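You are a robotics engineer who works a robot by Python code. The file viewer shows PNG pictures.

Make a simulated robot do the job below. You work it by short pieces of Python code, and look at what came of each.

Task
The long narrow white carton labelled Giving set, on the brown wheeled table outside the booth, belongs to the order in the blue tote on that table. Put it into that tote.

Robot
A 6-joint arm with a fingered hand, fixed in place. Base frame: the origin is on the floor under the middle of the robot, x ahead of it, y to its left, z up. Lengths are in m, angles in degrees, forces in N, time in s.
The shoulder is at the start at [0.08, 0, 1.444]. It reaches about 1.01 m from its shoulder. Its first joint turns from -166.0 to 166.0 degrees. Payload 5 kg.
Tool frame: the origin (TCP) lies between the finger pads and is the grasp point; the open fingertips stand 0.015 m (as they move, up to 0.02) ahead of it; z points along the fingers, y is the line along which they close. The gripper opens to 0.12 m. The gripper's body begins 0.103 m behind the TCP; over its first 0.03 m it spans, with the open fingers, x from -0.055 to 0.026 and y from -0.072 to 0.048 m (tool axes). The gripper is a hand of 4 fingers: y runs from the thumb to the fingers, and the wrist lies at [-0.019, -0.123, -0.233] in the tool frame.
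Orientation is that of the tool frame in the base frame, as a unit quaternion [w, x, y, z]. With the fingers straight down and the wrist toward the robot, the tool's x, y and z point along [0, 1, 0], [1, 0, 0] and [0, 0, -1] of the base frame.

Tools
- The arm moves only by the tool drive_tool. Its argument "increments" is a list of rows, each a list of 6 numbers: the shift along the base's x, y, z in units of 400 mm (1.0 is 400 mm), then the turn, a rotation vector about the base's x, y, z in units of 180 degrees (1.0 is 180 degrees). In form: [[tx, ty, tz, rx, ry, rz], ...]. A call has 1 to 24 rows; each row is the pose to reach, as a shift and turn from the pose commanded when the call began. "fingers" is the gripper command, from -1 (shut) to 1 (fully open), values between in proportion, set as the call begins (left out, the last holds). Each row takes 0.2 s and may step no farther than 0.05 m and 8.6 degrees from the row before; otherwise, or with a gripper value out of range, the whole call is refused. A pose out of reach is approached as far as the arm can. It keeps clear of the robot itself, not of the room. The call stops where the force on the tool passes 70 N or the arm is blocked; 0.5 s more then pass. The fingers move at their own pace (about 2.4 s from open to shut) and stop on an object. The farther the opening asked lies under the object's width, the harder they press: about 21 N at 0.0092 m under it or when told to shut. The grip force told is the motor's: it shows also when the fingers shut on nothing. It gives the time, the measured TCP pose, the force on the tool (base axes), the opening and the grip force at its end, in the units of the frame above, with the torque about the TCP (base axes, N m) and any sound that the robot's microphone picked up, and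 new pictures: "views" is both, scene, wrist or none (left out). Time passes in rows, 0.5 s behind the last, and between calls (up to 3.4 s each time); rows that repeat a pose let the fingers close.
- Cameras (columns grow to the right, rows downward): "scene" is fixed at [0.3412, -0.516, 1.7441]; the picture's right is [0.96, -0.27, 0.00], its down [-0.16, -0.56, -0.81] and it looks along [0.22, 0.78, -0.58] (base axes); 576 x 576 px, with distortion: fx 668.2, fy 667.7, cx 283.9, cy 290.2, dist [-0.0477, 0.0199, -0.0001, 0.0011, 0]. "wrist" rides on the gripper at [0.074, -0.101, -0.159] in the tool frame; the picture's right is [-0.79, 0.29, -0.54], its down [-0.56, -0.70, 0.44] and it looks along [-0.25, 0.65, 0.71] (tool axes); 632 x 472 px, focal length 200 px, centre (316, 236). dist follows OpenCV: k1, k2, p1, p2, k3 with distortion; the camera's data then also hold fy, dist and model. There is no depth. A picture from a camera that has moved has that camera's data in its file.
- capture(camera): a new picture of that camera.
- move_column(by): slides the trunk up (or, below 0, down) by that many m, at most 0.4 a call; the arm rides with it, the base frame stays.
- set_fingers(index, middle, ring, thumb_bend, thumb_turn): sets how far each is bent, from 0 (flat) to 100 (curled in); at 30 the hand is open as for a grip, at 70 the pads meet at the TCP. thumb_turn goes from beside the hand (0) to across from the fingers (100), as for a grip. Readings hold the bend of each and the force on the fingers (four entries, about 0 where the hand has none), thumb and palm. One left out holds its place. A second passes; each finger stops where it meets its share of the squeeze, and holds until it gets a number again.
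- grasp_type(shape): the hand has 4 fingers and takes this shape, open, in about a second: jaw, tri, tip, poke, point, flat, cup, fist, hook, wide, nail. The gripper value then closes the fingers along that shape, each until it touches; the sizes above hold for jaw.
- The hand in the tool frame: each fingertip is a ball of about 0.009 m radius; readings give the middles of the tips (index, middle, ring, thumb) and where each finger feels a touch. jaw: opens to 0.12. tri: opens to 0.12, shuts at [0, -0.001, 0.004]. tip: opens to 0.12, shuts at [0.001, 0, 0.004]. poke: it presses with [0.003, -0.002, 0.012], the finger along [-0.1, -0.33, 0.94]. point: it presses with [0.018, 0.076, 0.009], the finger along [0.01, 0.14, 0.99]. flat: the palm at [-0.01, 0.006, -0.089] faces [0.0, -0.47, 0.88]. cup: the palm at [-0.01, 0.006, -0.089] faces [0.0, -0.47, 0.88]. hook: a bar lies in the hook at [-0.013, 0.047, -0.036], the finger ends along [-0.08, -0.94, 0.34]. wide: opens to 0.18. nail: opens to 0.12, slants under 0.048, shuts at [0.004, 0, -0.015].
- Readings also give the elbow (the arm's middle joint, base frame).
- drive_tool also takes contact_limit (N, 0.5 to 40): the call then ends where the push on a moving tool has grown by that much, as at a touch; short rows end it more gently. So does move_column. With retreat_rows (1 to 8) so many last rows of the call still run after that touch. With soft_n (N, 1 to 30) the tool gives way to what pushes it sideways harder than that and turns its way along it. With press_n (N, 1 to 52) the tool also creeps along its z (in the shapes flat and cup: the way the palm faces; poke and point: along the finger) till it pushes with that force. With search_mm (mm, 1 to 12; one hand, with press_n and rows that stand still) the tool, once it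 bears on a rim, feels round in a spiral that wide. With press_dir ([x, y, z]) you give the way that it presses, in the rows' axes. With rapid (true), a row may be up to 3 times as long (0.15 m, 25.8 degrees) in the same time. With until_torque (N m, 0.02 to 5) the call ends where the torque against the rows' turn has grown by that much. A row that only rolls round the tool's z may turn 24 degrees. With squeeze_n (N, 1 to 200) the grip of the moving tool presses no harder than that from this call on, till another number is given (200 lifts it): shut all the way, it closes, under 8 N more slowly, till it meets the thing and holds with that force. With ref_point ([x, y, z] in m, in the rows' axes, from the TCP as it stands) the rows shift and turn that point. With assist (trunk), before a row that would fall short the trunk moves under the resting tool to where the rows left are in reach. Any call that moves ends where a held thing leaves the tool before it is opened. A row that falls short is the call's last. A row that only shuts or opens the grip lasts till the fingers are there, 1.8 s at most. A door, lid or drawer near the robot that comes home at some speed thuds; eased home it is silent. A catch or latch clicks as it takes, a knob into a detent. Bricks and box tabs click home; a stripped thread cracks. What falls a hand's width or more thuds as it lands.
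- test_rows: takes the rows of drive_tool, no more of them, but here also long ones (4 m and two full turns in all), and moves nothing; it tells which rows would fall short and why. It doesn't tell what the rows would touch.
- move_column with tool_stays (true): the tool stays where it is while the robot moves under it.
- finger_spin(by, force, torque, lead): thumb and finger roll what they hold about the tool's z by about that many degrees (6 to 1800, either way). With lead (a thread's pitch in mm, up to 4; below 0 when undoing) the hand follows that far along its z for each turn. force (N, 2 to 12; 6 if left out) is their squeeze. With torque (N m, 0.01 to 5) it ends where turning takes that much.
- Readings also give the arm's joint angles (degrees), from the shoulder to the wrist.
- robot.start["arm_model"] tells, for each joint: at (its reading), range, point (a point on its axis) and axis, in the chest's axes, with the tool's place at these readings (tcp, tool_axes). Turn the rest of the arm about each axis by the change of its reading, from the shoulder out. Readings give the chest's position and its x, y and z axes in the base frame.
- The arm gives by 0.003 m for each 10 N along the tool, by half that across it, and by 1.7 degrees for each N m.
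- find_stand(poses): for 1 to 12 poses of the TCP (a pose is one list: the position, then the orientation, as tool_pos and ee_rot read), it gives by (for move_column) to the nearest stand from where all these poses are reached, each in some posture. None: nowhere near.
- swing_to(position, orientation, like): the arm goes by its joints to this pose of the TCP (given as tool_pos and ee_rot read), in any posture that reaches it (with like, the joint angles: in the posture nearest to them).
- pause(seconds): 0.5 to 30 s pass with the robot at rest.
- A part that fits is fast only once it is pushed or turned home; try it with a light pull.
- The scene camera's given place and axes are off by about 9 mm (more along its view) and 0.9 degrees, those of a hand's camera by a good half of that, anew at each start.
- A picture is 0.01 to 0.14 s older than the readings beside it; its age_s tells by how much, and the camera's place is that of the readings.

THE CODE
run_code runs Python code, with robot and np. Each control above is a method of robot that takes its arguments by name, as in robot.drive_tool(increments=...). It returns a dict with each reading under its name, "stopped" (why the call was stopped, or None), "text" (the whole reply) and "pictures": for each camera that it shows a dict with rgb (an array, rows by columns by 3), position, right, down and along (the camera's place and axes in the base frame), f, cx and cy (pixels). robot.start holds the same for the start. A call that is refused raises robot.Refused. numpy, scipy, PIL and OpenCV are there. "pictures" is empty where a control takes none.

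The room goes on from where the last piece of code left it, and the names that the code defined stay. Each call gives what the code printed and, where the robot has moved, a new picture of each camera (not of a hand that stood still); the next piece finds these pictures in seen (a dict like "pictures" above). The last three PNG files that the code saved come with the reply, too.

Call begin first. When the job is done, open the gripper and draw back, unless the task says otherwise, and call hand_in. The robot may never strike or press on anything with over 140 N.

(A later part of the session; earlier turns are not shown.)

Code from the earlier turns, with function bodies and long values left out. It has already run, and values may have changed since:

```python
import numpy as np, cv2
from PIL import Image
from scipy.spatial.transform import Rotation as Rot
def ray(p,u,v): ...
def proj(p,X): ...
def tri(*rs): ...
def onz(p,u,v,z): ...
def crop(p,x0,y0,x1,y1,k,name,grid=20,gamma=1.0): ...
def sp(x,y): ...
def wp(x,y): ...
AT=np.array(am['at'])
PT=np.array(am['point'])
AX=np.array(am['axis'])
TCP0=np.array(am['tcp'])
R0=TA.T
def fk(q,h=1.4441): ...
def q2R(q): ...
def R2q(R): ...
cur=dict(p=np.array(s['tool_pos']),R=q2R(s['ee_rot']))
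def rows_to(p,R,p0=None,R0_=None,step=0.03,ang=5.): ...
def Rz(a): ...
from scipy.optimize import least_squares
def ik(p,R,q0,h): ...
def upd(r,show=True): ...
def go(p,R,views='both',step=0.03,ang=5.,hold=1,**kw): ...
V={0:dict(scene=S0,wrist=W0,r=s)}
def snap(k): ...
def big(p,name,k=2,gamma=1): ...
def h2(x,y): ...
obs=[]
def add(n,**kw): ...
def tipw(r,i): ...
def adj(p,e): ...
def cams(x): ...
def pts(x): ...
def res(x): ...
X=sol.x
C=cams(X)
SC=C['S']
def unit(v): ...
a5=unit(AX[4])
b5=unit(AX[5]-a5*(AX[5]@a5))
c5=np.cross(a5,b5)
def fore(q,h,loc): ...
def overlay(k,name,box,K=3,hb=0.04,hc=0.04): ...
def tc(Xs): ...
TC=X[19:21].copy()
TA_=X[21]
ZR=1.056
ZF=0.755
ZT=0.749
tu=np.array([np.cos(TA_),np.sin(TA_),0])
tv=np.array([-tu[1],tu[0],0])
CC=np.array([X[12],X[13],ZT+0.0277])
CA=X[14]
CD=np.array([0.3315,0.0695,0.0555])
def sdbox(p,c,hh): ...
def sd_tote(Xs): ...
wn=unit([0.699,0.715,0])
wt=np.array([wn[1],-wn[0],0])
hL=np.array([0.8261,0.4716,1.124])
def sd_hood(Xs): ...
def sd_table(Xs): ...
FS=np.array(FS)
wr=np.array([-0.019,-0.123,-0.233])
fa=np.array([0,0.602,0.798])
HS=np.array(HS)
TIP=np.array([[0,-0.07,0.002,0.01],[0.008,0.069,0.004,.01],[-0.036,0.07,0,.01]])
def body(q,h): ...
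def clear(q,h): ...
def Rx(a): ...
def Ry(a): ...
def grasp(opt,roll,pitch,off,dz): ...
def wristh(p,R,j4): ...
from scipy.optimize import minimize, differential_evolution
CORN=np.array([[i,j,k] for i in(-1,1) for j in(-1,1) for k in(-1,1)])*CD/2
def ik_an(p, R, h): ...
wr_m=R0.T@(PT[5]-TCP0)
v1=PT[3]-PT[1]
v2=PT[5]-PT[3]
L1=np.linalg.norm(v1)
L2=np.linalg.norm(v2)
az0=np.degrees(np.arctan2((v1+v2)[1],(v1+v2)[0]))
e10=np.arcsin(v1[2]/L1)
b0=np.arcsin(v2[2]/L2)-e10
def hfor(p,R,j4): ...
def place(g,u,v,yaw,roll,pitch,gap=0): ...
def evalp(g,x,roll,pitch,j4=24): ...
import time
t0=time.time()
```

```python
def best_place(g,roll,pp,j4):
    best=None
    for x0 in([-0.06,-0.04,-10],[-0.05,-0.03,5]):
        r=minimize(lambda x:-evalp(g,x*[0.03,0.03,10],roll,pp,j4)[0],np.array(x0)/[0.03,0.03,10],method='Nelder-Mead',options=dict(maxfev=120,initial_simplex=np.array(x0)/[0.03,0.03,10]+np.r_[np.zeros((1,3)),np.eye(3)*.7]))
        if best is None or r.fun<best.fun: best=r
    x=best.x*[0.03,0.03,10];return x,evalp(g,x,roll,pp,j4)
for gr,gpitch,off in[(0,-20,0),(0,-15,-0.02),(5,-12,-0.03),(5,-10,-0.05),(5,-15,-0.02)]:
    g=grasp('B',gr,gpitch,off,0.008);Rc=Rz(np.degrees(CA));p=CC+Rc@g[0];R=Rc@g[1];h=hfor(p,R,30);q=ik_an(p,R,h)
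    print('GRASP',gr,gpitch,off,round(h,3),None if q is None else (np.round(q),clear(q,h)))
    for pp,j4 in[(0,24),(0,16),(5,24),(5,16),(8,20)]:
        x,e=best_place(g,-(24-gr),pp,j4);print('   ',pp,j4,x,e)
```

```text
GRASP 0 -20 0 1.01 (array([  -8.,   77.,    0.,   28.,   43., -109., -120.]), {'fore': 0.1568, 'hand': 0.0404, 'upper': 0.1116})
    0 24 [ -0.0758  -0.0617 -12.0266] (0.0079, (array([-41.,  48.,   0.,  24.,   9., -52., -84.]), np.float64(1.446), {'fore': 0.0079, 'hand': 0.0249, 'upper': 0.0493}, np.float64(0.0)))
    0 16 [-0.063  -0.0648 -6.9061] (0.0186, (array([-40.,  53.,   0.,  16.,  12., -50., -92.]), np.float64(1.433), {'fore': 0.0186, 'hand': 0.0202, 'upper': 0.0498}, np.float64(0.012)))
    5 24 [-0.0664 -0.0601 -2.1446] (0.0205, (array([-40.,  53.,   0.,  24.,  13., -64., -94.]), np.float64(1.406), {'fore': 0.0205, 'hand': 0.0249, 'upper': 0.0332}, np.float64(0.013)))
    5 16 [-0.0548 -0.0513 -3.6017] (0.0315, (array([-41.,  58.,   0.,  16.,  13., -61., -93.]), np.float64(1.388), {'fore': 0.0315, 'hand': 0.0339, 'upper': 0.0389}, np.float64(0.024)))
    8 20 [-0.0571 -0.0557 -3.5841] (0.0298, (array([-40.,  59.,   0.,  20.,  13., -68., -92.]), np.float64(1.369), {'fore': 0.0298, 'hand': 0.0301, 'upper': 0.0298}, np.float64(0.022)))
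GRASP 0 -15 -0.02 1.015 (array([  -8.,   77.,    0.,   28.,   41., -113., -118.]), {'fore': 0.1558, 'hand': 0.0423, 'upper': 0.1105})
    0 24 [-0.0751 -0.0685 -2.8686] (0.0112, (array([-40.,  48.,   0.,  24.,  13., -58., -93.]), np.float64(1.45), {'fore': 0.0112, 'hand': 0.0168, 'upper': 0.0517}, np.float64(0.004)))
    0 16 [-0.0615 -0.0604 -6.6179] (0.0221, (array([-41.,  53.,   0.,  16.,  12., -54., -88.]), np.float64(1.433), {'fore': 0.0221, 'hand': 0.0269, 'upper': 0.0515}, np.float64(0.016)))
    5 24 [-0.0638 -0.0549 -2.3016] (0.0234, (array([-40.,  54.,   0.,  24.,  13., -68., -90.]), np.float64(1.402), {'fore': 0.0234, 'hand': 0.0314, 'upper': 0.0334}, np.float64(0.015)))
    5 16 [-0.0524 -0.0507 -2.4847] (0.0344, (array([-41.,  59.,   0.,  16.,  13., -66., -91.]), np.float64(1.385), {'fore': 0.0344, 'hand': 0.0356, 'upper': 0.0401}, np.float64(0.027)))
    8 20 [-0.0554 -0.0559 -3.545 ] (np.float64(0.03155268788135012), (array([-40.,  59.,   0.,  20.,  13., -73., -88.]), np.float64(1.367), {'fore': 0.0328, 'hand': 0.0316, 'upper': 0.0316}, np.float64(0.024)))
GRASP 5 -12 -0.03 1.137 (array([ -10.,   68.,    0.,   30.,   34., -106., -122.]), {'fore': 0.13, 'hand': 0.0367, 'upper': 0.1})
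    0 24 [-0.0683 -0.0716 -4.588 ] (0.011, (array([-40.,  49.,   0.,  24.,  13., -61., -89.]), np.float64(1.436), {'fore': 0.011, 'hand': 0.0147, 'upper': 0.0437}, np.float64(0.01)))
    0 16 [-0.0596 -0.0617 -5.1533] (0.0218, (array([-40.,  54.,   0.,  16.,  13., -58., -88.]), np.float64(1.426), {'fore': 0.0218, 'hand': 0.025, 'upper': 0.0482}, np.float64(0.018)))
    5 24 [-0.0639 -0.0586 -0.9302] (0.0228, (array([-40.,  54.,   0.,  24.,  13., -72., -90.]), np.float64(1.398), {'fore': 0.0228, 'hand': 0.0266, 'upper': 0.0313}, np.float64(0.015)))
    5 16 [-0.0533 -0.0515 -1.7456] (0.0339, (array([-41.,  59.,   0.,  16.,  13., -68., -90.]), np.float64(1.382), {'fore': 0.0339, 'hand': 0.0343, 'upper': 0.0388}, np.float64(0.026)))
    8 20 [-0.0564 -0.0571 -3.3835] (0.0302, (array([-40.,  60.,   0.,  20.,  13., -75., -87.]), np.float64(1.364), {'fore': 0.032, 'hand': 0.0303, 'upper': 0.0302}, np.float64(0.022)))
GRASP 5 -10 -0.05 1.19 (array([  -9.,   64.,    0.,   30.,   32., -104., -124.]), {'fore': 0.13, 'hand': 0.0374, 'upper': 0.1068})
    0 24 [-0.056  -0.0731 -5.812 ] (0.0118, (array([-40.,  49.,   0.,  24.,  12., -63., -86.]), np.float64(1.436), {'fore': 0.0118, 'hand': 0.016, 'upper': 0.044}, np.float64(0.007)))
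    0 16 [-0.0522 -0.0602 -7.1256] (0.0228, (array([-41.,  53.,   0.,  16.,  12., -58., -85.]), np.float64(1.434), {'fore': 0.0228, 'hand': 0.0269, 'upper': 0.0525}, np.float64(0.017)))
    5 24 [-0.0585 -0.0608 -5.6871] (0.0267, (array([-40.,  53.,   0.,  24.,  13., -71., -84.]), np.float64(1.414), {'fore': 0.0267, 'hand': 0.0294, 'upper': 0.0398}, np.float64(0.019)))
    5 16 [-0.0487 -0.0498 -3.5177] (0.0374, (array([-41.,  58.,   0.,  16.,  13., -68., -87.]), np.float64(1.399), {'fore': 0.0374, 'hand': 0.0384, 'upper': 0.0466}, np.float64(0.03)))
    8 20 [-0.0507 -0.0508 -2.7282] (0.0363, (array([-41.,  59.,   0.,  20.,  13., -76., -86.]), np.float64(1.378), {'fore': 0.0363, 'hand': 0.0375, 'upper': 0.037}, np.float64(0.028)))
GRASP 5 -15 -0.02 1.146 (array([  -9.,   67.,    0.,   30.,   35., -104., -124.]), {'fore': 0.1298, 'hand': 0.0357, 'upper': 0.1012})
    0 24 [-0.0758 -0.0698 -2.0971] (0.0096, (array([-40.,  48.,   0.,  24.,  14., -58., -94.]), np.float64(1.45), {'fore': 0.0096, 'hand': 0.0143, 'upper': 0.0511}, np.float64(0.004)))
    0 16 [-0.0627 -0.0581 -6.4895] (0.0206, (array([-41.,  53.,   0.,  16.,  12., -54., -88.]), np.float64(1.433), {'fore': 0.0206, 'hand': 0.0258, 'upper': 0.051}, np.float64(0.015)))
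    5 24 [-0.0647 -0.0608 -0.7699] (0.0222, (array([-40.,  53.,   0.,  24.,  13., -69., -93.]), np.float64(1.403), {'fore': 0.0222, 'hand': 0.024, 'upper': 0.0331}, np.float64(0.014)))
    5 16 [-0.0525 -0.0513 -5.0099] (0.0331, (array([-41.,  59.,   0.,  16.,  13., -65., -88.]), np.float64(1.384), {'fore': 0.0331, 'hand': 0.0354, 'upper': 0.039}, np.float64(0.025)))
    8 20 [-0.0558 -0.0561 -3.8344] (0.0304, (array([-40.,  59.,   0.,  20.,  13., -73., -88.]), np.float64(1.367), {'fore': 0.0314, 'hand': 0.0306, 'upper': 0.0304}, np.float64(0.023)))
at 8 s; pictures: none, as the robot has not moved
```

```python
G=grasp('B',6,-15,-0.02,0.004);RC=Rz(np.degrees(CA));PG=CC+RC@G[0];RGr=RC@G[1]
print(PG,R2q(RGr),[ (j,hfor(PG,RGr,j)) for j in(22,26,30,35)])
print('tips at 0.07 opening',[(PG+RGr@np.array(t))[2]-ZT for t in([0.008,0.044,0.009],[-0.014,0.044,0.01],[-0.036,0.044,0.005],[0,-0.044,0.006])])
def sd_booth(Xs): return 0.64-Xs@wt
EDG=np.array([[x,j*CD[1]/2,k*CD[2]/2] for x in np.linspace(-CD[0]/2,CD[0]/2,18) for j in(-1,0,1) for k in(-1,1)])
def check(way,g=None,n=12,verbose=True):
    out=[]
    for (p0,Ra,h0),(p1,Rb,h1) in zip(way[:-1],way[1:]):
        rv=Rot.from_matrix(Rb@Ra.T).as_rotvec();m={};qs=[]
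        for t in np.linspace(0,1,n):
            p=np.array(p0)*(1-t)+np.array(p1)*t;R=Rot.from_rotvec(rv*t).as_matrix()@Ra;h=h0*(1-t)+h1*t
            q=ik_an(p,R,h)
            if q is None: m['UNREACH']=t;continue
            qs.append(q);c=clear(q,h);F,H,U,_,_=body(q,h);B=np.r_[F,H,U];c['booth']=(sd_booth(B[:,:3])-B[:,3]).min()
            T=TIP[:,:3]@R.T+p;c['tips']=min(sd_tote(T).min(),sd_table(T).min(),sd_hood(T).min())-0.01
            if g is not None:
                Rc=R@g[1].T;cc=p-Rc@g[0];E=EDG@Rc.T+cc
                c['c_tote']=sd_tote(E).min();c['c_hood']=sd_hood(E).min();c['c_low']=E[:,2].min()
            for k,v in c.items(): m[k]=round(float(min(m.get(k,9),v)),3)
        qs=np.array(qs);print(m,'\n    qmin',np.round(qs.min(0)),'qmax',np.round(qs.max(0)))
P1=np.array([0.64,0.11,1.16])
now=lambda:(cur['p'],cur['R'],cur['h'])
way=[now(),(P1,RGr,cur['h']),(P1-[0,0,.2],RGr,cur['h']-.2),(PG+[-0.02,-0.02,.14],RGr,cur['h']-.28),(PG+[0,0,.1],RGr,1.25),(PG,RGr,1.15)]
check(way)
print(robot.test_rows(increments=rows_to(P1,RGr,ang=6))['text'])
```

```text
[0.7594 0.223  0.7807] [0.14028702180663652, -0.382551921677324, 0.9132202467061665, 0.001536144374536714] [(22, np.float64(1.188847808980507)), (26, np.float64(1.1760851514743673)), (30, np.float64(1.157349675847683)), (35, np.float64(1.1205520601270225))]
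tips at 0.07 opening [np.float64(0.01639582850596555), np.float64(0.021098020682860263), np.float64(0.03156401916103191), np.float64(0.030535446082499695)]
{'fore': 0.282, 'hand': 0.149, 'upper': 0.258, 'booth': 0.114, 'tips': 0.139} 
    qmin [  -1.   18.    0.   82.    6. -128. -116.] qmax [   5.   40.    0.  123.   44. -104.   -6.]
{'fore': 0.186, 'hand': 0.086, 'upper': 0.181, 'booth': 0.114, 'tips': 0.097} 
    qmin [  -1.   40.    0.   82.   41. -128. -116.] qmax [  -1.   40.    0.   82.   41. -128. -116.]
{'fore': 0.136, 'hand': 0.073, 'upper': 0.119, 'booth': 0.109, 'tips': 0.1} 
    qmin [  -8.   40.    0.   48.   36. -128. -119.] qmax [  -1.   60.    0.   82.   41. -113. -116.]
{'fore': 0.13, 'hand': 0.073, 'upper': 0.113, 'booth': 0.109, 'tips': 0.097} 
    qmin [ -10.   60.    0.   31.   34. -113. -125.] qmax [  -8.   66.    0.   48.   36. -103. -119.]
{'fore': 0.126, 'hand': 0.03, 'upper': 0.101, 'booth': 0.109, 'tips': 0.009} 
    qmin [ -10.   66.    0.   31.   34. -103. -125.] qmax [ -10.   66.    0.   31.   34. -103. -125.]
would fall short: row 15, 16, 17, 18, 19, 20, 21 (row 15: joint 5 at its end (1 is at the shoulder); short by 0.002 m and 5.0 degrees; no clear posture reaches the last pose from here; it does with the tool turned by [21.0, -21.0, 3.0] degrees about the base axes; with assist the robot looks for a place from which the rows are in reach)
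fingertips at the last pose, as now bent (base frame): [[0.589, 0.154, 1.148], [0.603, 0.17, 1.152], [0.617, 0.185, 1.163], [0.689, 0.062, 1.165]]
at 8 s; pictures: scene, wrist
```

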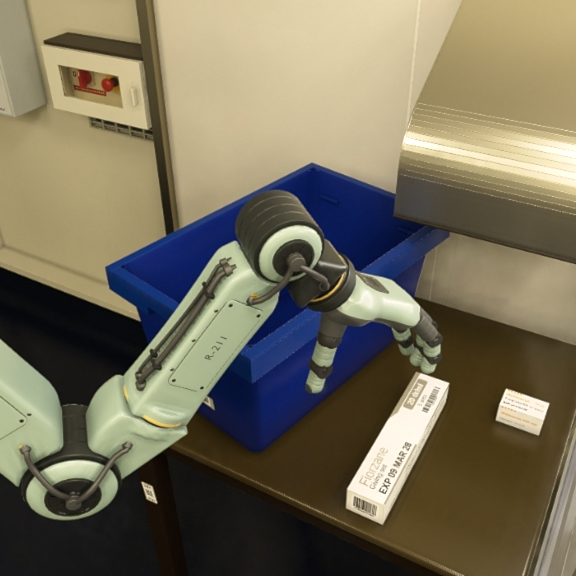

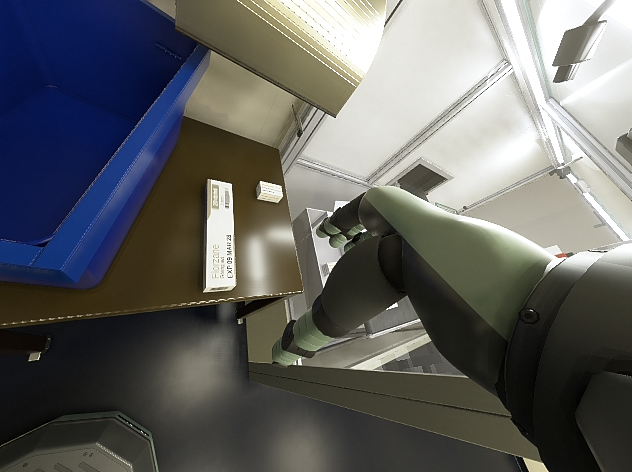

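```python
P1=np.array([0.71,0.16,1.07])
way=[now(),(P1,RGr,cur['h']),(P1-[0,0,.15],RGr,cur['h']-.15),(PG+[0,0,.14],RGr,cur['h']-.15-0.0),(PG+[0,0,.14],RGr,1.31),(PG,RGr,1.17)]
check(way)
print('alt')
way=[now(),(P1,RGr,cur['h']),(PG+[0,0,1.07-PG[2]]+[-0.02,-0.02,0],RGr,1.47),(PG+[0,0,.12],RGr,1.29),(PG,RGr,1.17)]
check(way)
print('carry')
pP,RP,cP,RcP=place(G,-0.058,-0.055,-3,-18,4.5);hP=hfor(pP,RP,19);print(pP,hP)
pU,RU,_,_=place(G,-0.058,-0.04,-3,-18,0,gap=0.335)
Rroll=RC@Rx(-18)@G[1]
way=[(PG,RGr,1.17),(PG+[0,0,.1],RGr,1.27),(PG+[-.07,-.06,.1],Rroll,1.27),(PG+[-.07,-.06,.1],Rroll,1.32),(PG+[-.07,-.06,.335],Rroll,1.555),(np.r_[(PG+[-.07,-.06,0])[:2],pU[2]],Rroll,1.555),(pU,RU,1.555),(pP+[0,0,1.555-hP],RP,1.555),(pP,RP,hP)]
check(way,G)
print(robot.test_rows(increments=rows_to(P1,RGr,ang=6))['text'])
```

```text
{'fore': 0.243, 'hand': 0.089, 'upper': 0.244, 'booth': 0.101, 'tips': 0.093} 
    qmin [  -5.   18.    0.   49.    6. -107. -128.] qmax [  2.  48.   0. 123.  39. -99.  -6.]
{'fore': 0.168, 'hand': 0.08, 'upper': 0.162, 'booth': 0.101, 'tips': 0.092} 
    qmin [  -5.   48.    0.   49.   34. -106. -128.] qmax [  -5.   48.    0.   49.   34. -106. -128.]
{'fore': 0.165, 'hand': 0.075, 'upper': 0.159, 'booth': 0.101, 'tips': 0.101, 'UNREACH': np.float64(1.0)} 
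    qmin [  -9.   48.    0.   15.   33. -106. -135.] qmax [  -5.   65.    0.   49.   34.  -90. -128.]
{'UNREACH': np.float64(0.6363636363636364), 'fore': 0.15, 'hand': 0.068, 'upper': 0.136, 'booth': 0.109, 'tips': 0.093} 
    qmin [ -10.   66.    0.   20.   33. -100. -130.] qmax [ -10.   68.    0.   27.   33.  -95. -127.]
{'fore': 0.126, 'hand': 0.03, 'upper': 0.1, 'booth': 0.109, 'tips': 0.009} 
    qmin [ -10.   66.    0.   27.   33. -100. -127.] qmax [ -10.   66.    0.   27.   33. -100. -127.]
alt
{'fore': 0.243, 'hand': 0.089, 'upper': 0.244, 'booth': 0.101, 'tips': 0.093} 
    qmin [  -5.   18.    0.   49.    6. -107. -128.] qmax [  2.  48.   0. 123.  39. -99.  -6.]
{'fore': 0.193, 'hand': 0.071, 'upper': 0.218, 'booth': 0.101, 'tips': 0.072} 
    qmin [  -8.   48.    0.   43.   34. -107. -128.] qmax [  -5.   58.    0.   49.   34. -106. -124.]
{'fore': 0.141, 'hand': 0.056, 'upper': 0.127, 'booth': 0.109, 'tips': 0.068} 
    qmin [ -10.   58.    0.   27.   33. -107. -127.] qmax [  -8.   66.    0.   43.   34. -100. -124.]
{'fore': 0.126, 'hand': 0.03, 'upper': 0.1, 'booth': 0.109, 'tips': 0.009} 
    qmin [ -10.   66.    0.   27.   33. -100. -127.] qmax [ -10.   66.    0.   27.   33. -100. -127.]
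carry
[0.6054 0.4654 0.8104] 1.39492475513827
{'fore': 0.126, 'hand': 0.03, 'upper': 0.1, 'booth': 0.109, 'tips': 0.009, 'c_tote': 0.107, 'c_hood': 0.22, 'c_low': 0.749} 
    qmin [ -10.   66.    0.   27.   33. -100. -127.] qmax [ -10.   66.    0.   27.   33. -100. -127.]
{'fore': 0.107, 'hand': 0.084, 'upper': 0.105, 'booth': 0.109, 'tips': 0.088, 'c_tote': 0.107, 'c_hood': 0.216, 'c_low': 0.84} 
    qmin [ -11.   41.    0.   27.   21. -118. -127.] qmax [ -10.   66.    0.   81.   33. -100. -120.]
{'fore': 0.107, 'hand': 0.092, 'upper': 0.106, 'booth': 0.194, 'tips': 0.088, 'c_tote': 0.116, 'c_hood': 0.222, 'c_low': 0.84} 
    qmin [ -11.   38.    0.   78.   20. -118. -123.] qmax [ -11.   41.    0.   81.   21. -112. -120.]
{'fore': 0.108, 'hand': 0.062, 'upper': 0.11, 'booth': 0.195, 'tips': 0.081, 'c_tote': 0.085, 'c_hood': 0.07, 'c_low': 0.84} 
    qmin [ -11.   38.    0.   78.   20. -112. -123.] qmax [ -11.   38.    0.   78.   20. -112. -123.]
{'fore': 0.229, 'hand': 0.084, 'upper': 0.217, 'booth': 0.194, 'tips': 0.089, 'c_tote': 0.103, 'c_hood': 0.07, 'c_low': 1.075} 
    qmin [ -11.   38.    0.   78.   20. -114. -123.] qmax [ -11.   39.    0.   79.   20. -112. -122.]
{'fore': 0.155, 'hand': 0.05, 'upper': 0.188, 'booth': 0.194, 'tips': 0.031, 'c_tote': 0.034, 'c_hood': -0.01, 'c_low': 1.09} 
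    qmin [ -42.   39.    0.   63.   11. -114. -122.] qmax [-11.  48.   0.  80.  20. -95. -82.]
{'fore': 0.139, 'hand': 0.043, 'upper': 0.178, 'booth': 0.468, 'tips': 0.031, 'c_tote': 0.035, 'c_hood': 0.07, 'c_low': 0.915} 
    qmin [-42.  47.   0.  19.  11. -95. -91.] qmax [-40.  56.   0.  63.  13. -65. -82.]
{'fore': 0.025, 'hand': 0.029, 'upper': 0.034, 'booth': 0.468, 'tips': 0.017, 'c_tote': 0.022, 'c_hood': 0.152, 'c_low': 0.755} 
    qmin [-40.  56.   0.  19.  13. -65. -91.] qmax [-40.  56.   0.  19.  13. -65. -91.]
every row is in reach
fingertips at the last pose, as now bent (base frame): [[0.659, 0.204, 1.058], [0.673, 0.22, 1.062], [0.687, 0.235, 1.073], [0.759, 0.112, 1.075]]
at 8 s; pictures: scene, wrist
```

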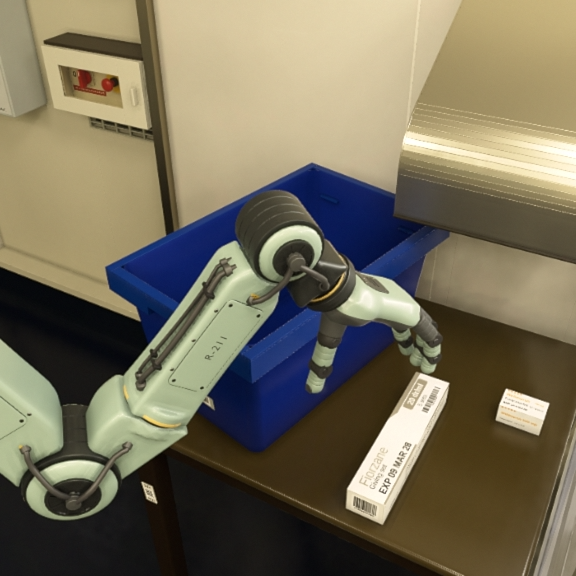

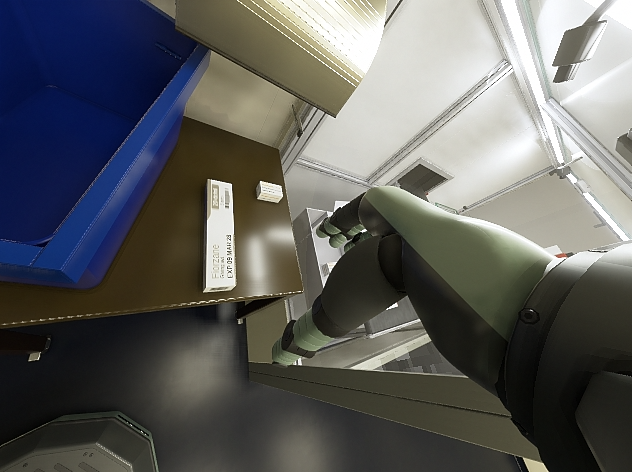

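```python
go(P1,RGr,views=None,ang=5.5,hold=0);snap(4);big(V[4]['wrist'],'a.png',gamma=.8)
print(V[4]['wrist']['position'])
```

```text
{'stopped': None, 't': 12.9, 'tool_pos': [0.712, 0.1611, 1.0698], 'ee_rot': [0.141, -0.381, 0.914, 0.006], 'force': [-0.7, 0.5, 0.4], 'moment': [0.01, -0.02, -0.02], 'gripper_width': 0.1198, 'gripper_force': 0.1, 'joint angles': [-5.2, 48.7, 0.0, 48.7, 34.0, -106.0, -128.1], 'elbow': [0.408, 0.03, 1.3035], 'chest position': [0.0007, -0.0008, 1.5461]}
[0.6925 0.0219 1.2132]
at 13 s; pictures: scene, wrist, a.png
```

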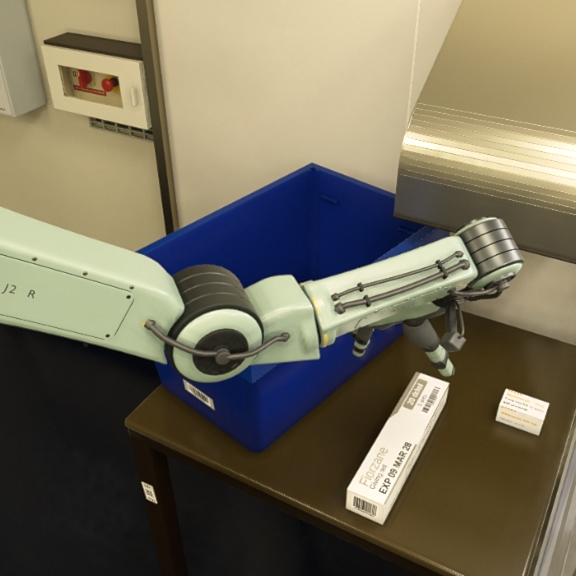

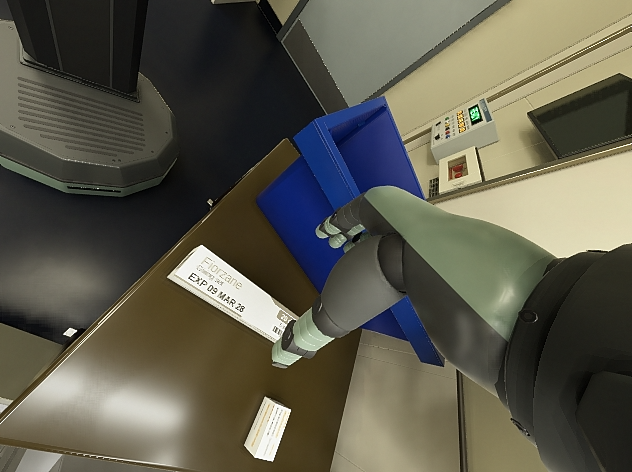

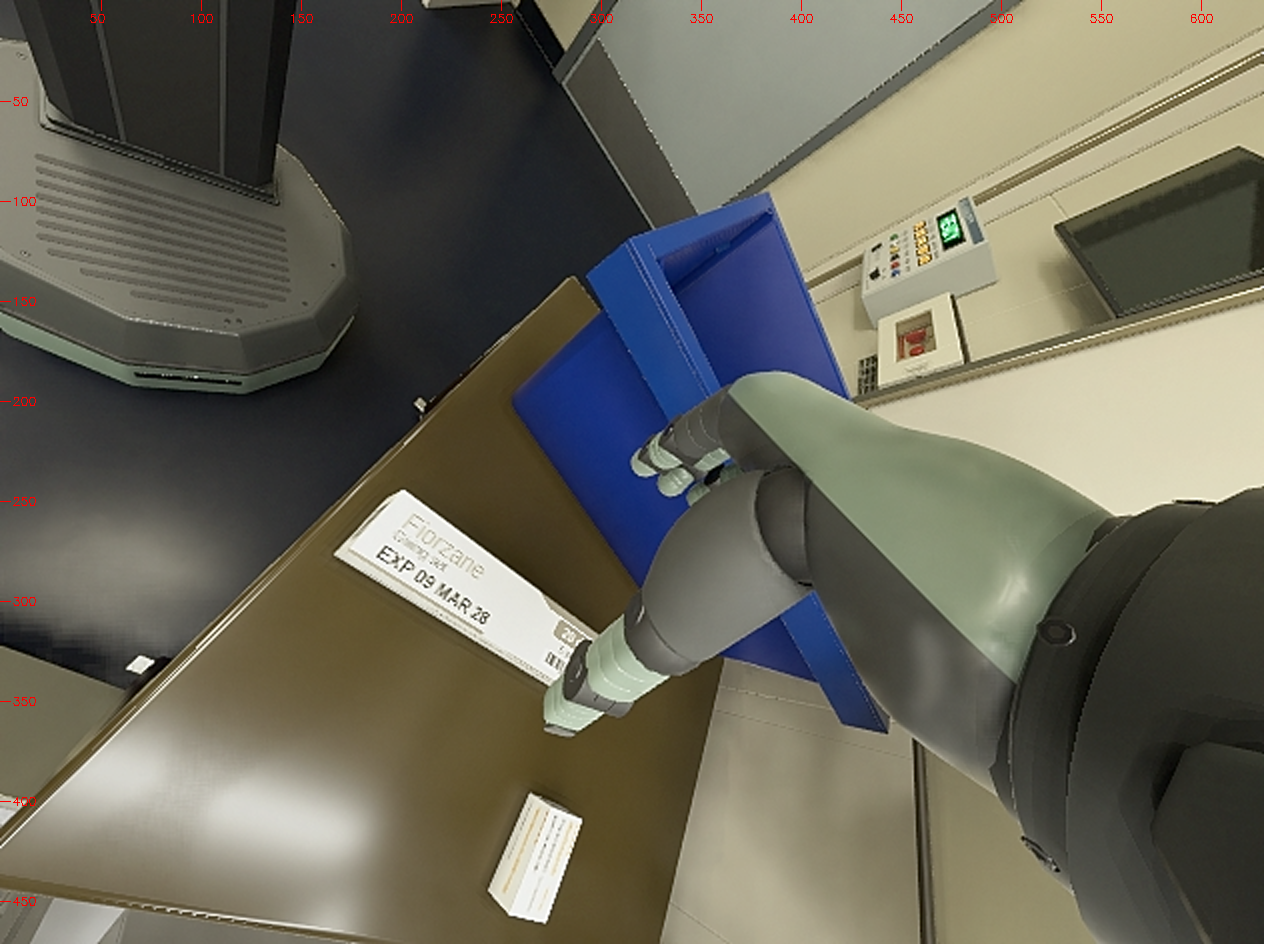

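```python
check([now(),(cur['p']-[0,0,.17],cur['R'],cur['h']-.17),(cur['p']-[0,0,.17],cur['R'],1.285),(PG+[0,0,.12],RGr,1.285)])
r=upd(robot.move_column(by=-0.17))
r=upd(robot.move_column(by=1.285-cur['h'],tool_stays=True))
go(PG+[0,0,.12],RGr,views=None,step=0.015,hold=2);snap(5)
def drawbox(im,cam,c,Rc,K,x0=0,y0=0,col=(255,0,0)):
    Xs=CORN@Rc.T+c;uv=(proj(cam,Xs)-[x0-.5,y0-.5])*K
    for i in range(8):
        for b in(1,2,4):
            if not i&b: cv2.line(im,tuple(np.int32(np.round(uv[i]))),tuple(np.int32(np.round(uv[i|b]))),col,1,cv2.LINE_AA)
def showbox(k,cam,c,Rc,name,K=2,box=None):
    p=V[k][cam];cm=adj(p,X[:6] if cam=='scene' else X[6:12])
    x0,y0,x1,y1=box or (0,0,p['rgb'].shape[1],p['rgb'].shape[0])
    im=cv2.resize(p['rgb'][y0:y1,x0:x1],None,fx=K,fy=K,interpolation=cv2.INTER_CUBIC).copy();drawbox(im,cm,c,Rc,K,x0,y0);Image.fromarray(im).save(name)
showbox(4,'wrist',CC,RC,'a.png',4,(140,80,460,400));showbox(5,'wrist',CC,RC,'b.png',3,(60,60,460,460))
```

```text
{'fore': 0.162, 'hand': 0.081, 'upper': 0.157, 'booth': 0.098, 'tips': 0.092} 
    qmin [  -5.   49.    0.   48.   34. -106. -128.] qmax [  -5.   49.    0.   48.   34. -106. -128.]
{'fore': 0.156, 'hand': 0.101, 'upper': 0.146, 'booth': 0.097, 'tips': 0.122} 
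    qmin [  -5.   49.    0.   48.   34. -116. -128.] qmax [  -5.   51.    0.   59.   37. -106. -120.]
{'fore': 0.137, 'hand': 0.077, 'upper': 0.124, 'booth': 0.097, 'tips': 0.095} 
    qmin [ -10.   51.    0.   29.   34. -116. -126.] qmax [  -5.   66.    0.   59.   37. -101. -120.]
{'stopped': None, 't': 15.4, 'tool_pos': [0.711, 0.1613, 0.9003], 'ee_rot': [0.141, -0.38, 0.914, 0.005], 'force': [0.5, 0.1, 0.3], 'moment': [0.02, -0.02, -0.03], 'gripper_width': 0.1198, 'gripper_force': 0.0, 'joint angles': [-5.1, 48.6, 0.0, 48.6, 34.0, -105.7, -128.1], 'elbow': [0.4095, 0.0296, 1.137], 'chest position': [-0.0012, -0.0006, 1.3764]}
{'stopped': None, 't': 17.0, 'tool_pos': [0.7109, 0.1612, 0.9001], 'ee_rot': [0.141, -0.38, 0.914, 0.005], 'force': [-0.3, -0.6, -0.6], 'moment': [0.02, 0.0, 0.06], 'gripper_width': 0.1198, 'gripper_force': 0.0, 'joint angles': [-5.1, 50.2, 0.0, 57.6, 36.2, -114.4, -121.6], 'elbow': [0.4162, 0.0297, 1.074], 'chest position': [-0.0002, -0.0007, 1.304]}
{'stopped': None, 't': 18.7, 'tool_pos': [0.7597, 0.2221, 0.8989], 'ee_rot': [0.141, -0.382, 0.914, 0.003], 'force': [0.7, -0.2, -0.1], 'moment': [0.01, -0.01, 0.04], 'gripper_width': 0.1198, 'gripper_force': 0.2, 'joint angles': [-9.7, 66.2, 0.0, 24.5, 33.4, -97.9, -128.1], 'elbow': [0.4632, 0.0663, 1.1758], 'chest position': [-0.0001, -0.0009, 1.304]}
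at 19 s; pictures: scene, wrist, a.png, b.png
```

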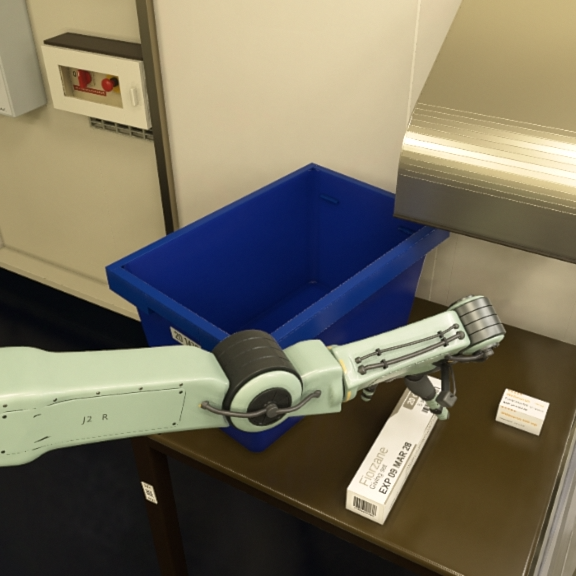

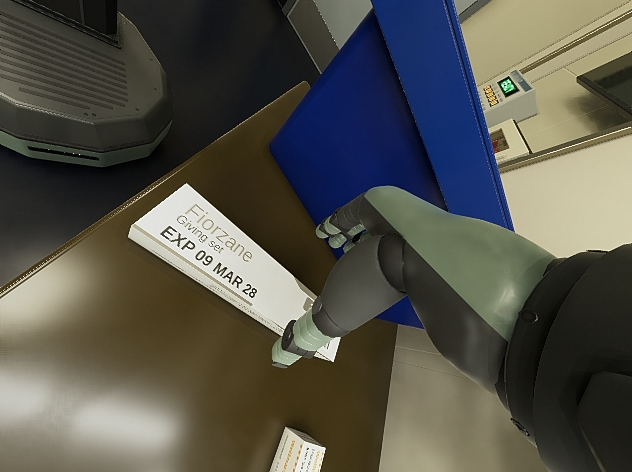

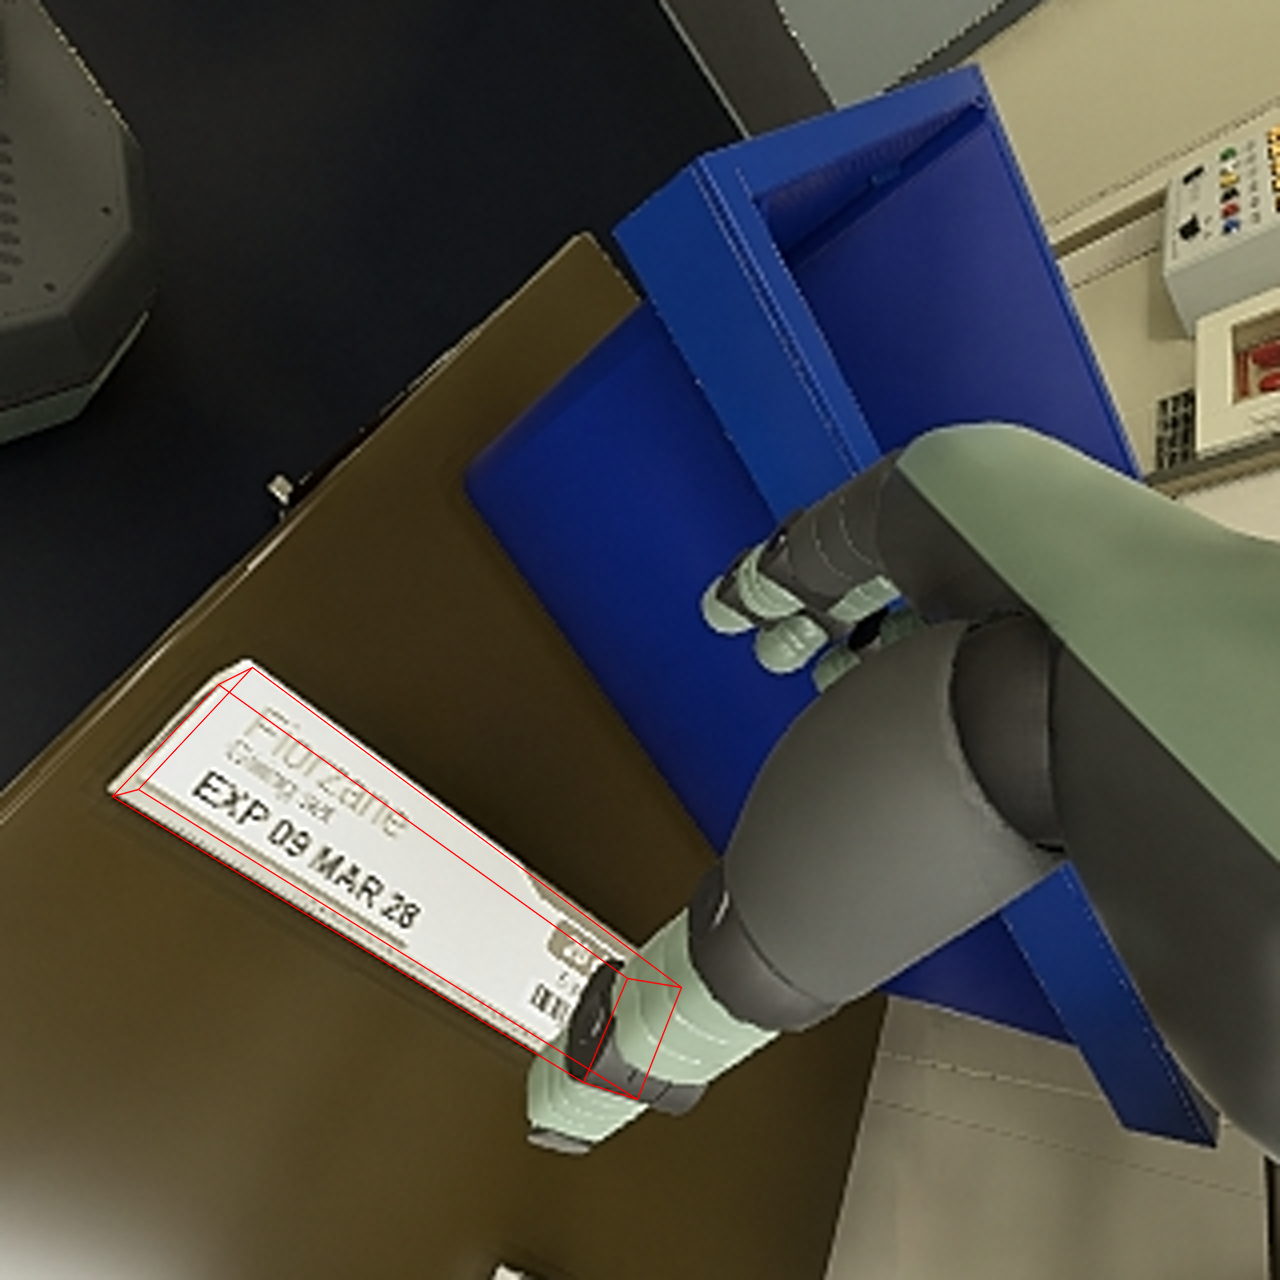

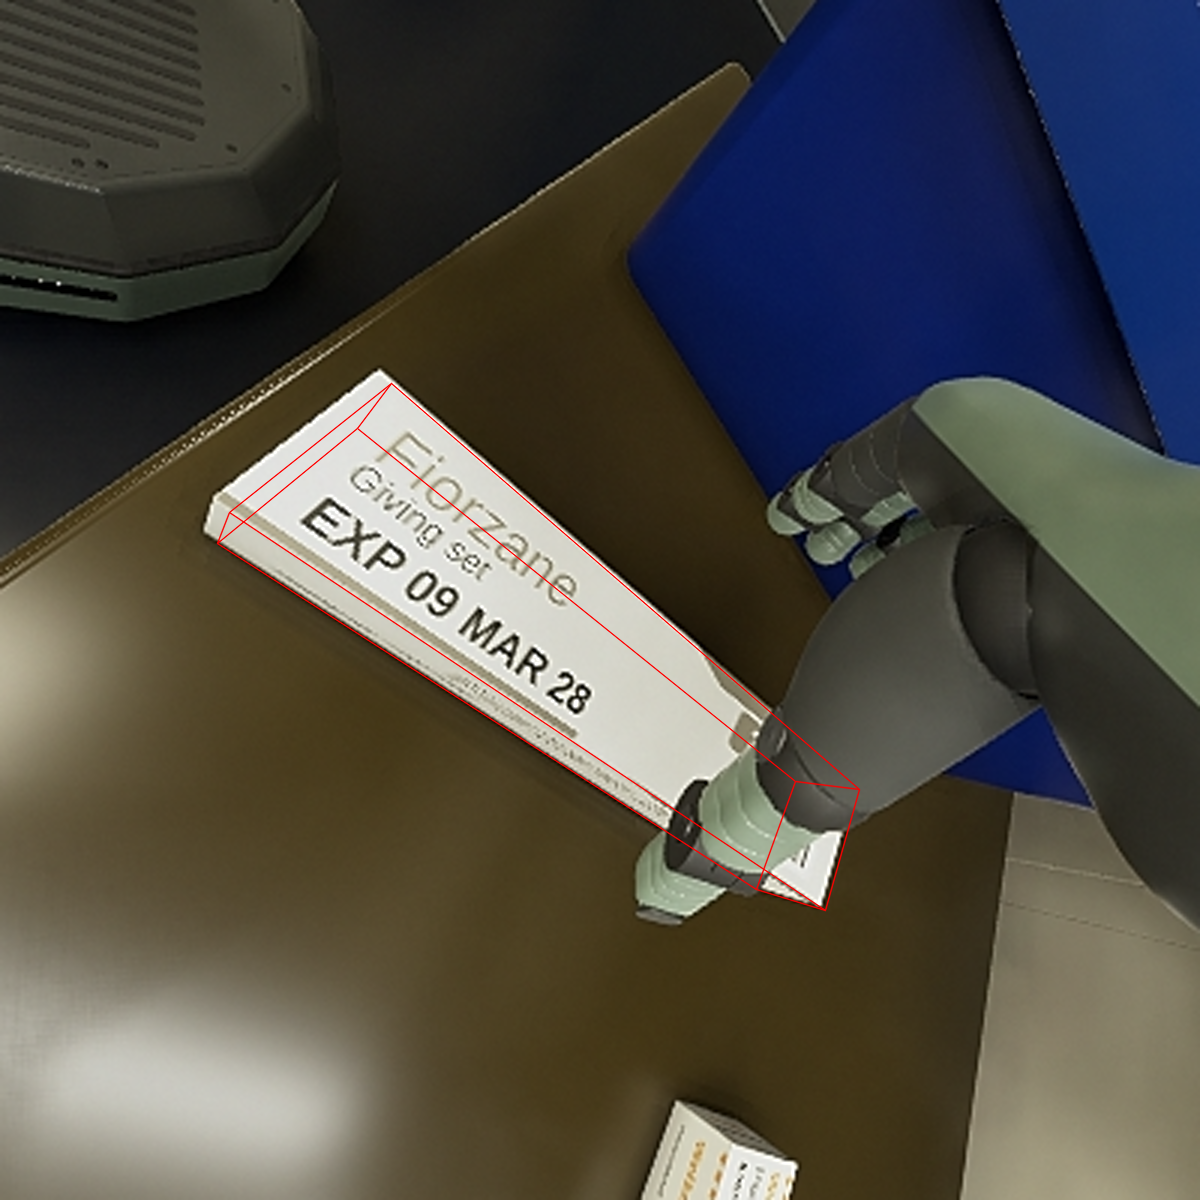

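```python
def c4(x,y): return (140+(x+.5)/4-.5,80+(y+.5)/4-.5)
def c5(x,y): return (60+(x+.5)/3-.5,60+(y+.5)/3-.5)
add('cNL',W4=c4(247,658),W5=c5(380,368));add('cNRb',W4=c4(108,790),W5=c5(203,531));add('cNLb',W4=c4(214,675));add('cNR',W5=c5(213,496));add('cFR',W5=c5(823,907))
add('tNR',W4=c4(698,159));add('tNL',W4=c4(978,65));add('tNRb',W4=c4(614,232));add('tFR',W4=c4(1218,1145));add('tFRb',W4=c4(1126,1128))
add('sNLb',W4=h2(531,793),W5=c5(676,1101));add('sFL',W4=h2(582,819),W5=c5(797,1163));add('sFR',W4=h2(546,923));add('sNRb',W4=h2(488,891))
sol=least_squares(res,X,loss='soft_l1');Xold=X.copy();X=sol.x
print('cam',X[:12]);print('carton',X[12:19],np.degrees(X[14]));print('tote',X[19:26],np.degrees(X[21]))
C=cams(X);P=pts(X);SC=C['S']
for n in P: print(n,P[n],[(k,np.round(proj(C[k],P[n])[0]-uv,1).tolist()) for m,k,uv in obs if m==n])
print('tips',proj(C['W5'],[tipw(V[5]['r'],i) for i in range(4)]))
```

```text
cam [ 0.0036  0.0009  0.0009 -0.0087 -0.0095  0.0062  0.0049 -0.0064 -0.0091
 -0.0098  0.0048 -0.017 ]
carton [0.7704 0.2344 0.7804 0.33   0.0693 0.0548 0.7546] 44.71311737223236
tote [0.6431 0.5493 0.5588 0.5864 0.377  1.0578 0.0493] 32.017727179154974
k0 [0.5783 0.3027 1.225 ] [('S', [-0.3, -0.7])]
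k1 [0.7172 0.2671 1.2263] [('S', [-0.5, -0.0])]
k2 [0.5325 0.0362 1.1778] [('S', [0.5, -1.2])]
k3 [0.6755 0.0252 1.1789] [('S', [0.0, 0.3])]
cFLb [0.8632 0.3751 0.7546] []
cFL [0.8632 0.3751 0.8095] [('S', [0.1, -0.3]), ('W0', [0.0, 0.1]), ('W2', [0.1, 0.2]), ('W3', [0.4, -0.7])]
cFRb [0.912  0.3258 0.7546] [('S', [-0.2, -0.1])]
cFR [0.912  0.3258 0.8095] [('S', [0.0, -0.1]), ('W0', [0.4, -0.1]), ('W2', [-0.5, 0.6]), ('W3', [-0.1, 0.5]), ('W5', [-0.0, 0.0])]
cNRb [0.6775 0.0937 0.7546] [('S', [-0.5, 0.2]), ('W3', [0.6, -0.7]), ('W4', [-0.6, -0.5]), ('W5', [0.4, 0.2])]
cNR [0.6775 0.0937 0.8095] [('S', [-0.1, 0.2]), ('W2', [0.7, 0.3]), ('W3', [-0.0, 0.6]), ('W5', [0.4, 0.9])]
cNLb [0.6288 0.1429 0.7546] [('S', [-0.6, -0.2]), ('W0', [0.7, 1.1]), ('W2', [-1.1, 0.8]), ('W3', [-0.0, -0.3]), ('W4', [-0.3, 0.1])]
cNL [0.6288 0.1429 0.8095] [('S', [0.1, -0.5]), ('W0', [1.3, 1.3]), ('W2', [0.4, 1.0]), ('W3', [-0.1, 0.7]), ('W4', [-0.3, 0.0]), ('W5', [0.5, 0.6])]
tFL [0.7917 0.8646 1.0578] [('S', [-0.5, 0.2]), ('W1', [0.6, -0.1])]
tFLb [0.7917 0.8646 1.0085] []
tFR [0.9916 0.5449 1.0578] [('W1', [1.7, -0.2]), ('W4', [-0.5, 0.5])]
tFRb [0.9916 0.5449 1.0085] [('W4', [-0.1, -0.3])]
tNR [0.4944 0.234  1.0578] [('S', [0.2, 0.7]), ('W1', [0.5, 0.5]), ('W0', [-0.2, -0.7]), ('W2', [-0.8, 0.1]), ('W3', [-0.2, -1.3]), ('W4', [-0.3, -0.3])]
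tNRb [0.4944 0.234  1.0085] [('S', [0.5, 0.1]), ('W3', [-0.2, -1.1]), ('W4', [-0.7, -0.5])]
tNL [0.2945 0.5537 1.0578] [('S', [-0.1, -0.0]), ('W4', [-0.7, -0.9])]
tNLb [0.2945 0.5537 1.0085] []
fFL [0.7756 0.7914 0.767 ] [('S', [0.1, 0.5]), ('W0', [-0.4, -0.1]), ('W1', [0.3, 0.2]), ('W2', [0.2, 0.4]), ('W3', [0.0, -0.6])]
fFR [0.9183 0.5628 0.7706] [('W1', [0.2, -1.0]), ('W2', [-1.0, 0.3]), ('W0', [0.8, 0.3])]
fNR [0.5091 0.3005 0.7482] [('W1', [-0.1, -0.2]), ('W0', [0.1, 0.1])]
hL [0.8259 0.4701 1.1243] [('S', [0.4, -0.0]), ('W0', [0.3, 0.3]), ('W2', [-1.0, -0.1]), ('W3', [0.0, -0.1])]
hR [1.0909 0.2125 1.1209] [('W0', [-0.5, 0.5]), ('W2', [-0.2, -0.2]), ('W3', [0.8, -0.2])]
tabFR [1.3077 0.3834 0.7459] [('W0', [-0.1, 0.1]), ('W2', [-0.2, 0.1]), ('W3', [0.3, -0.2])]
tabNR [ 0.8223 -0.0899  0.7509] [('W3', [-0.5, 0.8]), ('W1', [0.9, -0.5])]
sFL [1.021  0.2894 0.797 ] [('S', [0.1, 0.3]), ('W0', [0.5, 0.0]), ('W2', [-0.3, 0.1]), ('W3', [-0.2, -0.2]), ('W4', [-0.1, 0.3]), ('W5', [0.3, -0.2])]
sFR [1.0808 0.2293 0.7985] [('S', [-0.0, -0.1]), ('W0', [0.2, -0.2]), ('W2', [-0.1, 0.3]), ('W3', [-0.5, 0.1]), ('W4', [-0.0, 0.1])]
sNRb [1.045  0.1938 0.7541] [('S', [0.0, 0.1]), ('W2', [0.0, -0.1]), ('W3', [0.4, -0.7]), ('W4', [-0.2, -0.2])]
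sNLb [0.9843 0.2522 0.7548] [('S', [0.3, 0.0]), ('W2', [0.1, 0.0]), ('W3', [0.5, -0.2]), ('W0', [-0.0, -0.1]), ('W4', [-1.1, -0.1]), ('W5', [0.5, -0.3])]
tips [[321.065  233.7963]
 [333.3921 242.8173]
 [348.7111 251.1426]
 [283.1075 354.5137]]
at 19 s; pictures: none, as the robot has not moved
```

```python
TC=X[19:21].copy();TA_=X[21];ZR=1.058;ZT=X[18];ZF=ZT+0.004
tu=np.array([np.cos(TA_),np.sin(TA_),0]);tv=np.array([-tu[1],tu[0],0])
CD=X[15:18].copy();CC=np.array([X[12],X[13],ZT+CD[2]/2]);CA=X[14];RC=Rz(np.degrees(CA))
CORN=np.array([[i,j,k] for i in(-1,1) for j in(-1,1) for k in(-1,1)])*CD/2
def sd_tote(Xs):
    p=tc(Xs);a=np.abs(p);a[:,2]=p[:,2]
    d=[sdbox(a,[0.282,0,ZR-0.025],[0.012,0.189,0.025]),sdbox(a,[0,0.177,ZR-0.025],[0.294,0.012,0.025])]
    zz=np.clip((p[:,2]-ZF)/(ZR-ZF),0,1)
    b=a.copy();b[:,0]-=0.246+0.024*zz;d.append(sdbox(b,[0.002,0,0.9],[0.004,0.17,0.15]))
    b=a.copy();b[:,1]-=0.139+0.027*zz;d.append(sdbox(b,[0,0.002,0.9],[0.275,0.004,0.15]))
    return np.min(d,0)
G=grasp('B',6,-15,-0.015,0.004);PG=CC+RC@G[0];RGr=RC@G[1];print(PG)
go(np.r_[PG[:2],cur['p'][2]+0.004],RGr,views=None,hold=2)
base=robot.pause(seconds=3);print(base['force'],base['moment'])
r=upd(robot.move_column(by=PG[2]+0.035-cur['p'][2],contact_limit=5))
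snap(6);showbox(6,'wrist',CC,RC,'a.png',2)
```

```text
[0.7597 0.2238 0.7861]
{'stopped': None, 't': 19.6, 'tool_pos': [0.7596, 0.2231, 0.9042], 'ee_rot': [0.138, -0.386, 0.912, 0.0], 'force': [0.5, 0.7, -0.5], 'moment': [-0.01, -0.01, 0.02], 'gripper_width': 0.1198, 'gripper_force': 0.1, 'joint angles': [-10.0, 67.6, 0.0, 22.3, 32.8, -97.5, -128.5], 'elbow': [0.4666, 0.0666, 1.1869], 'chest position': [0.0, -0.0008, 1.304]}
[0.2, -0.6, 0.7] [-0.04, 0.02, 0.01]
{'stopped': None, 't': 28.2, 'tool_pos': [0.7596, 0.2244, 0.8221], 'ee_rot': [0.139, -0.386, 0.912, 0.0], 'force': [0.4, 0.2, 0.4], 'moment': [0.03, 0.01, -0.03], 'gripper_width': 0.1198, 'gripper_force': 0.0, 'joint angles': [-10.0, 66.9, 0.0, 24.4, 33.0, -98.4, -127.8], 'elbow': [0.464, 0.0657, 1.0968], 'chest position': [-0.0006, 0.0002, 1.2203]}
at 28 s; pictures: scene, wrist, a.png
```

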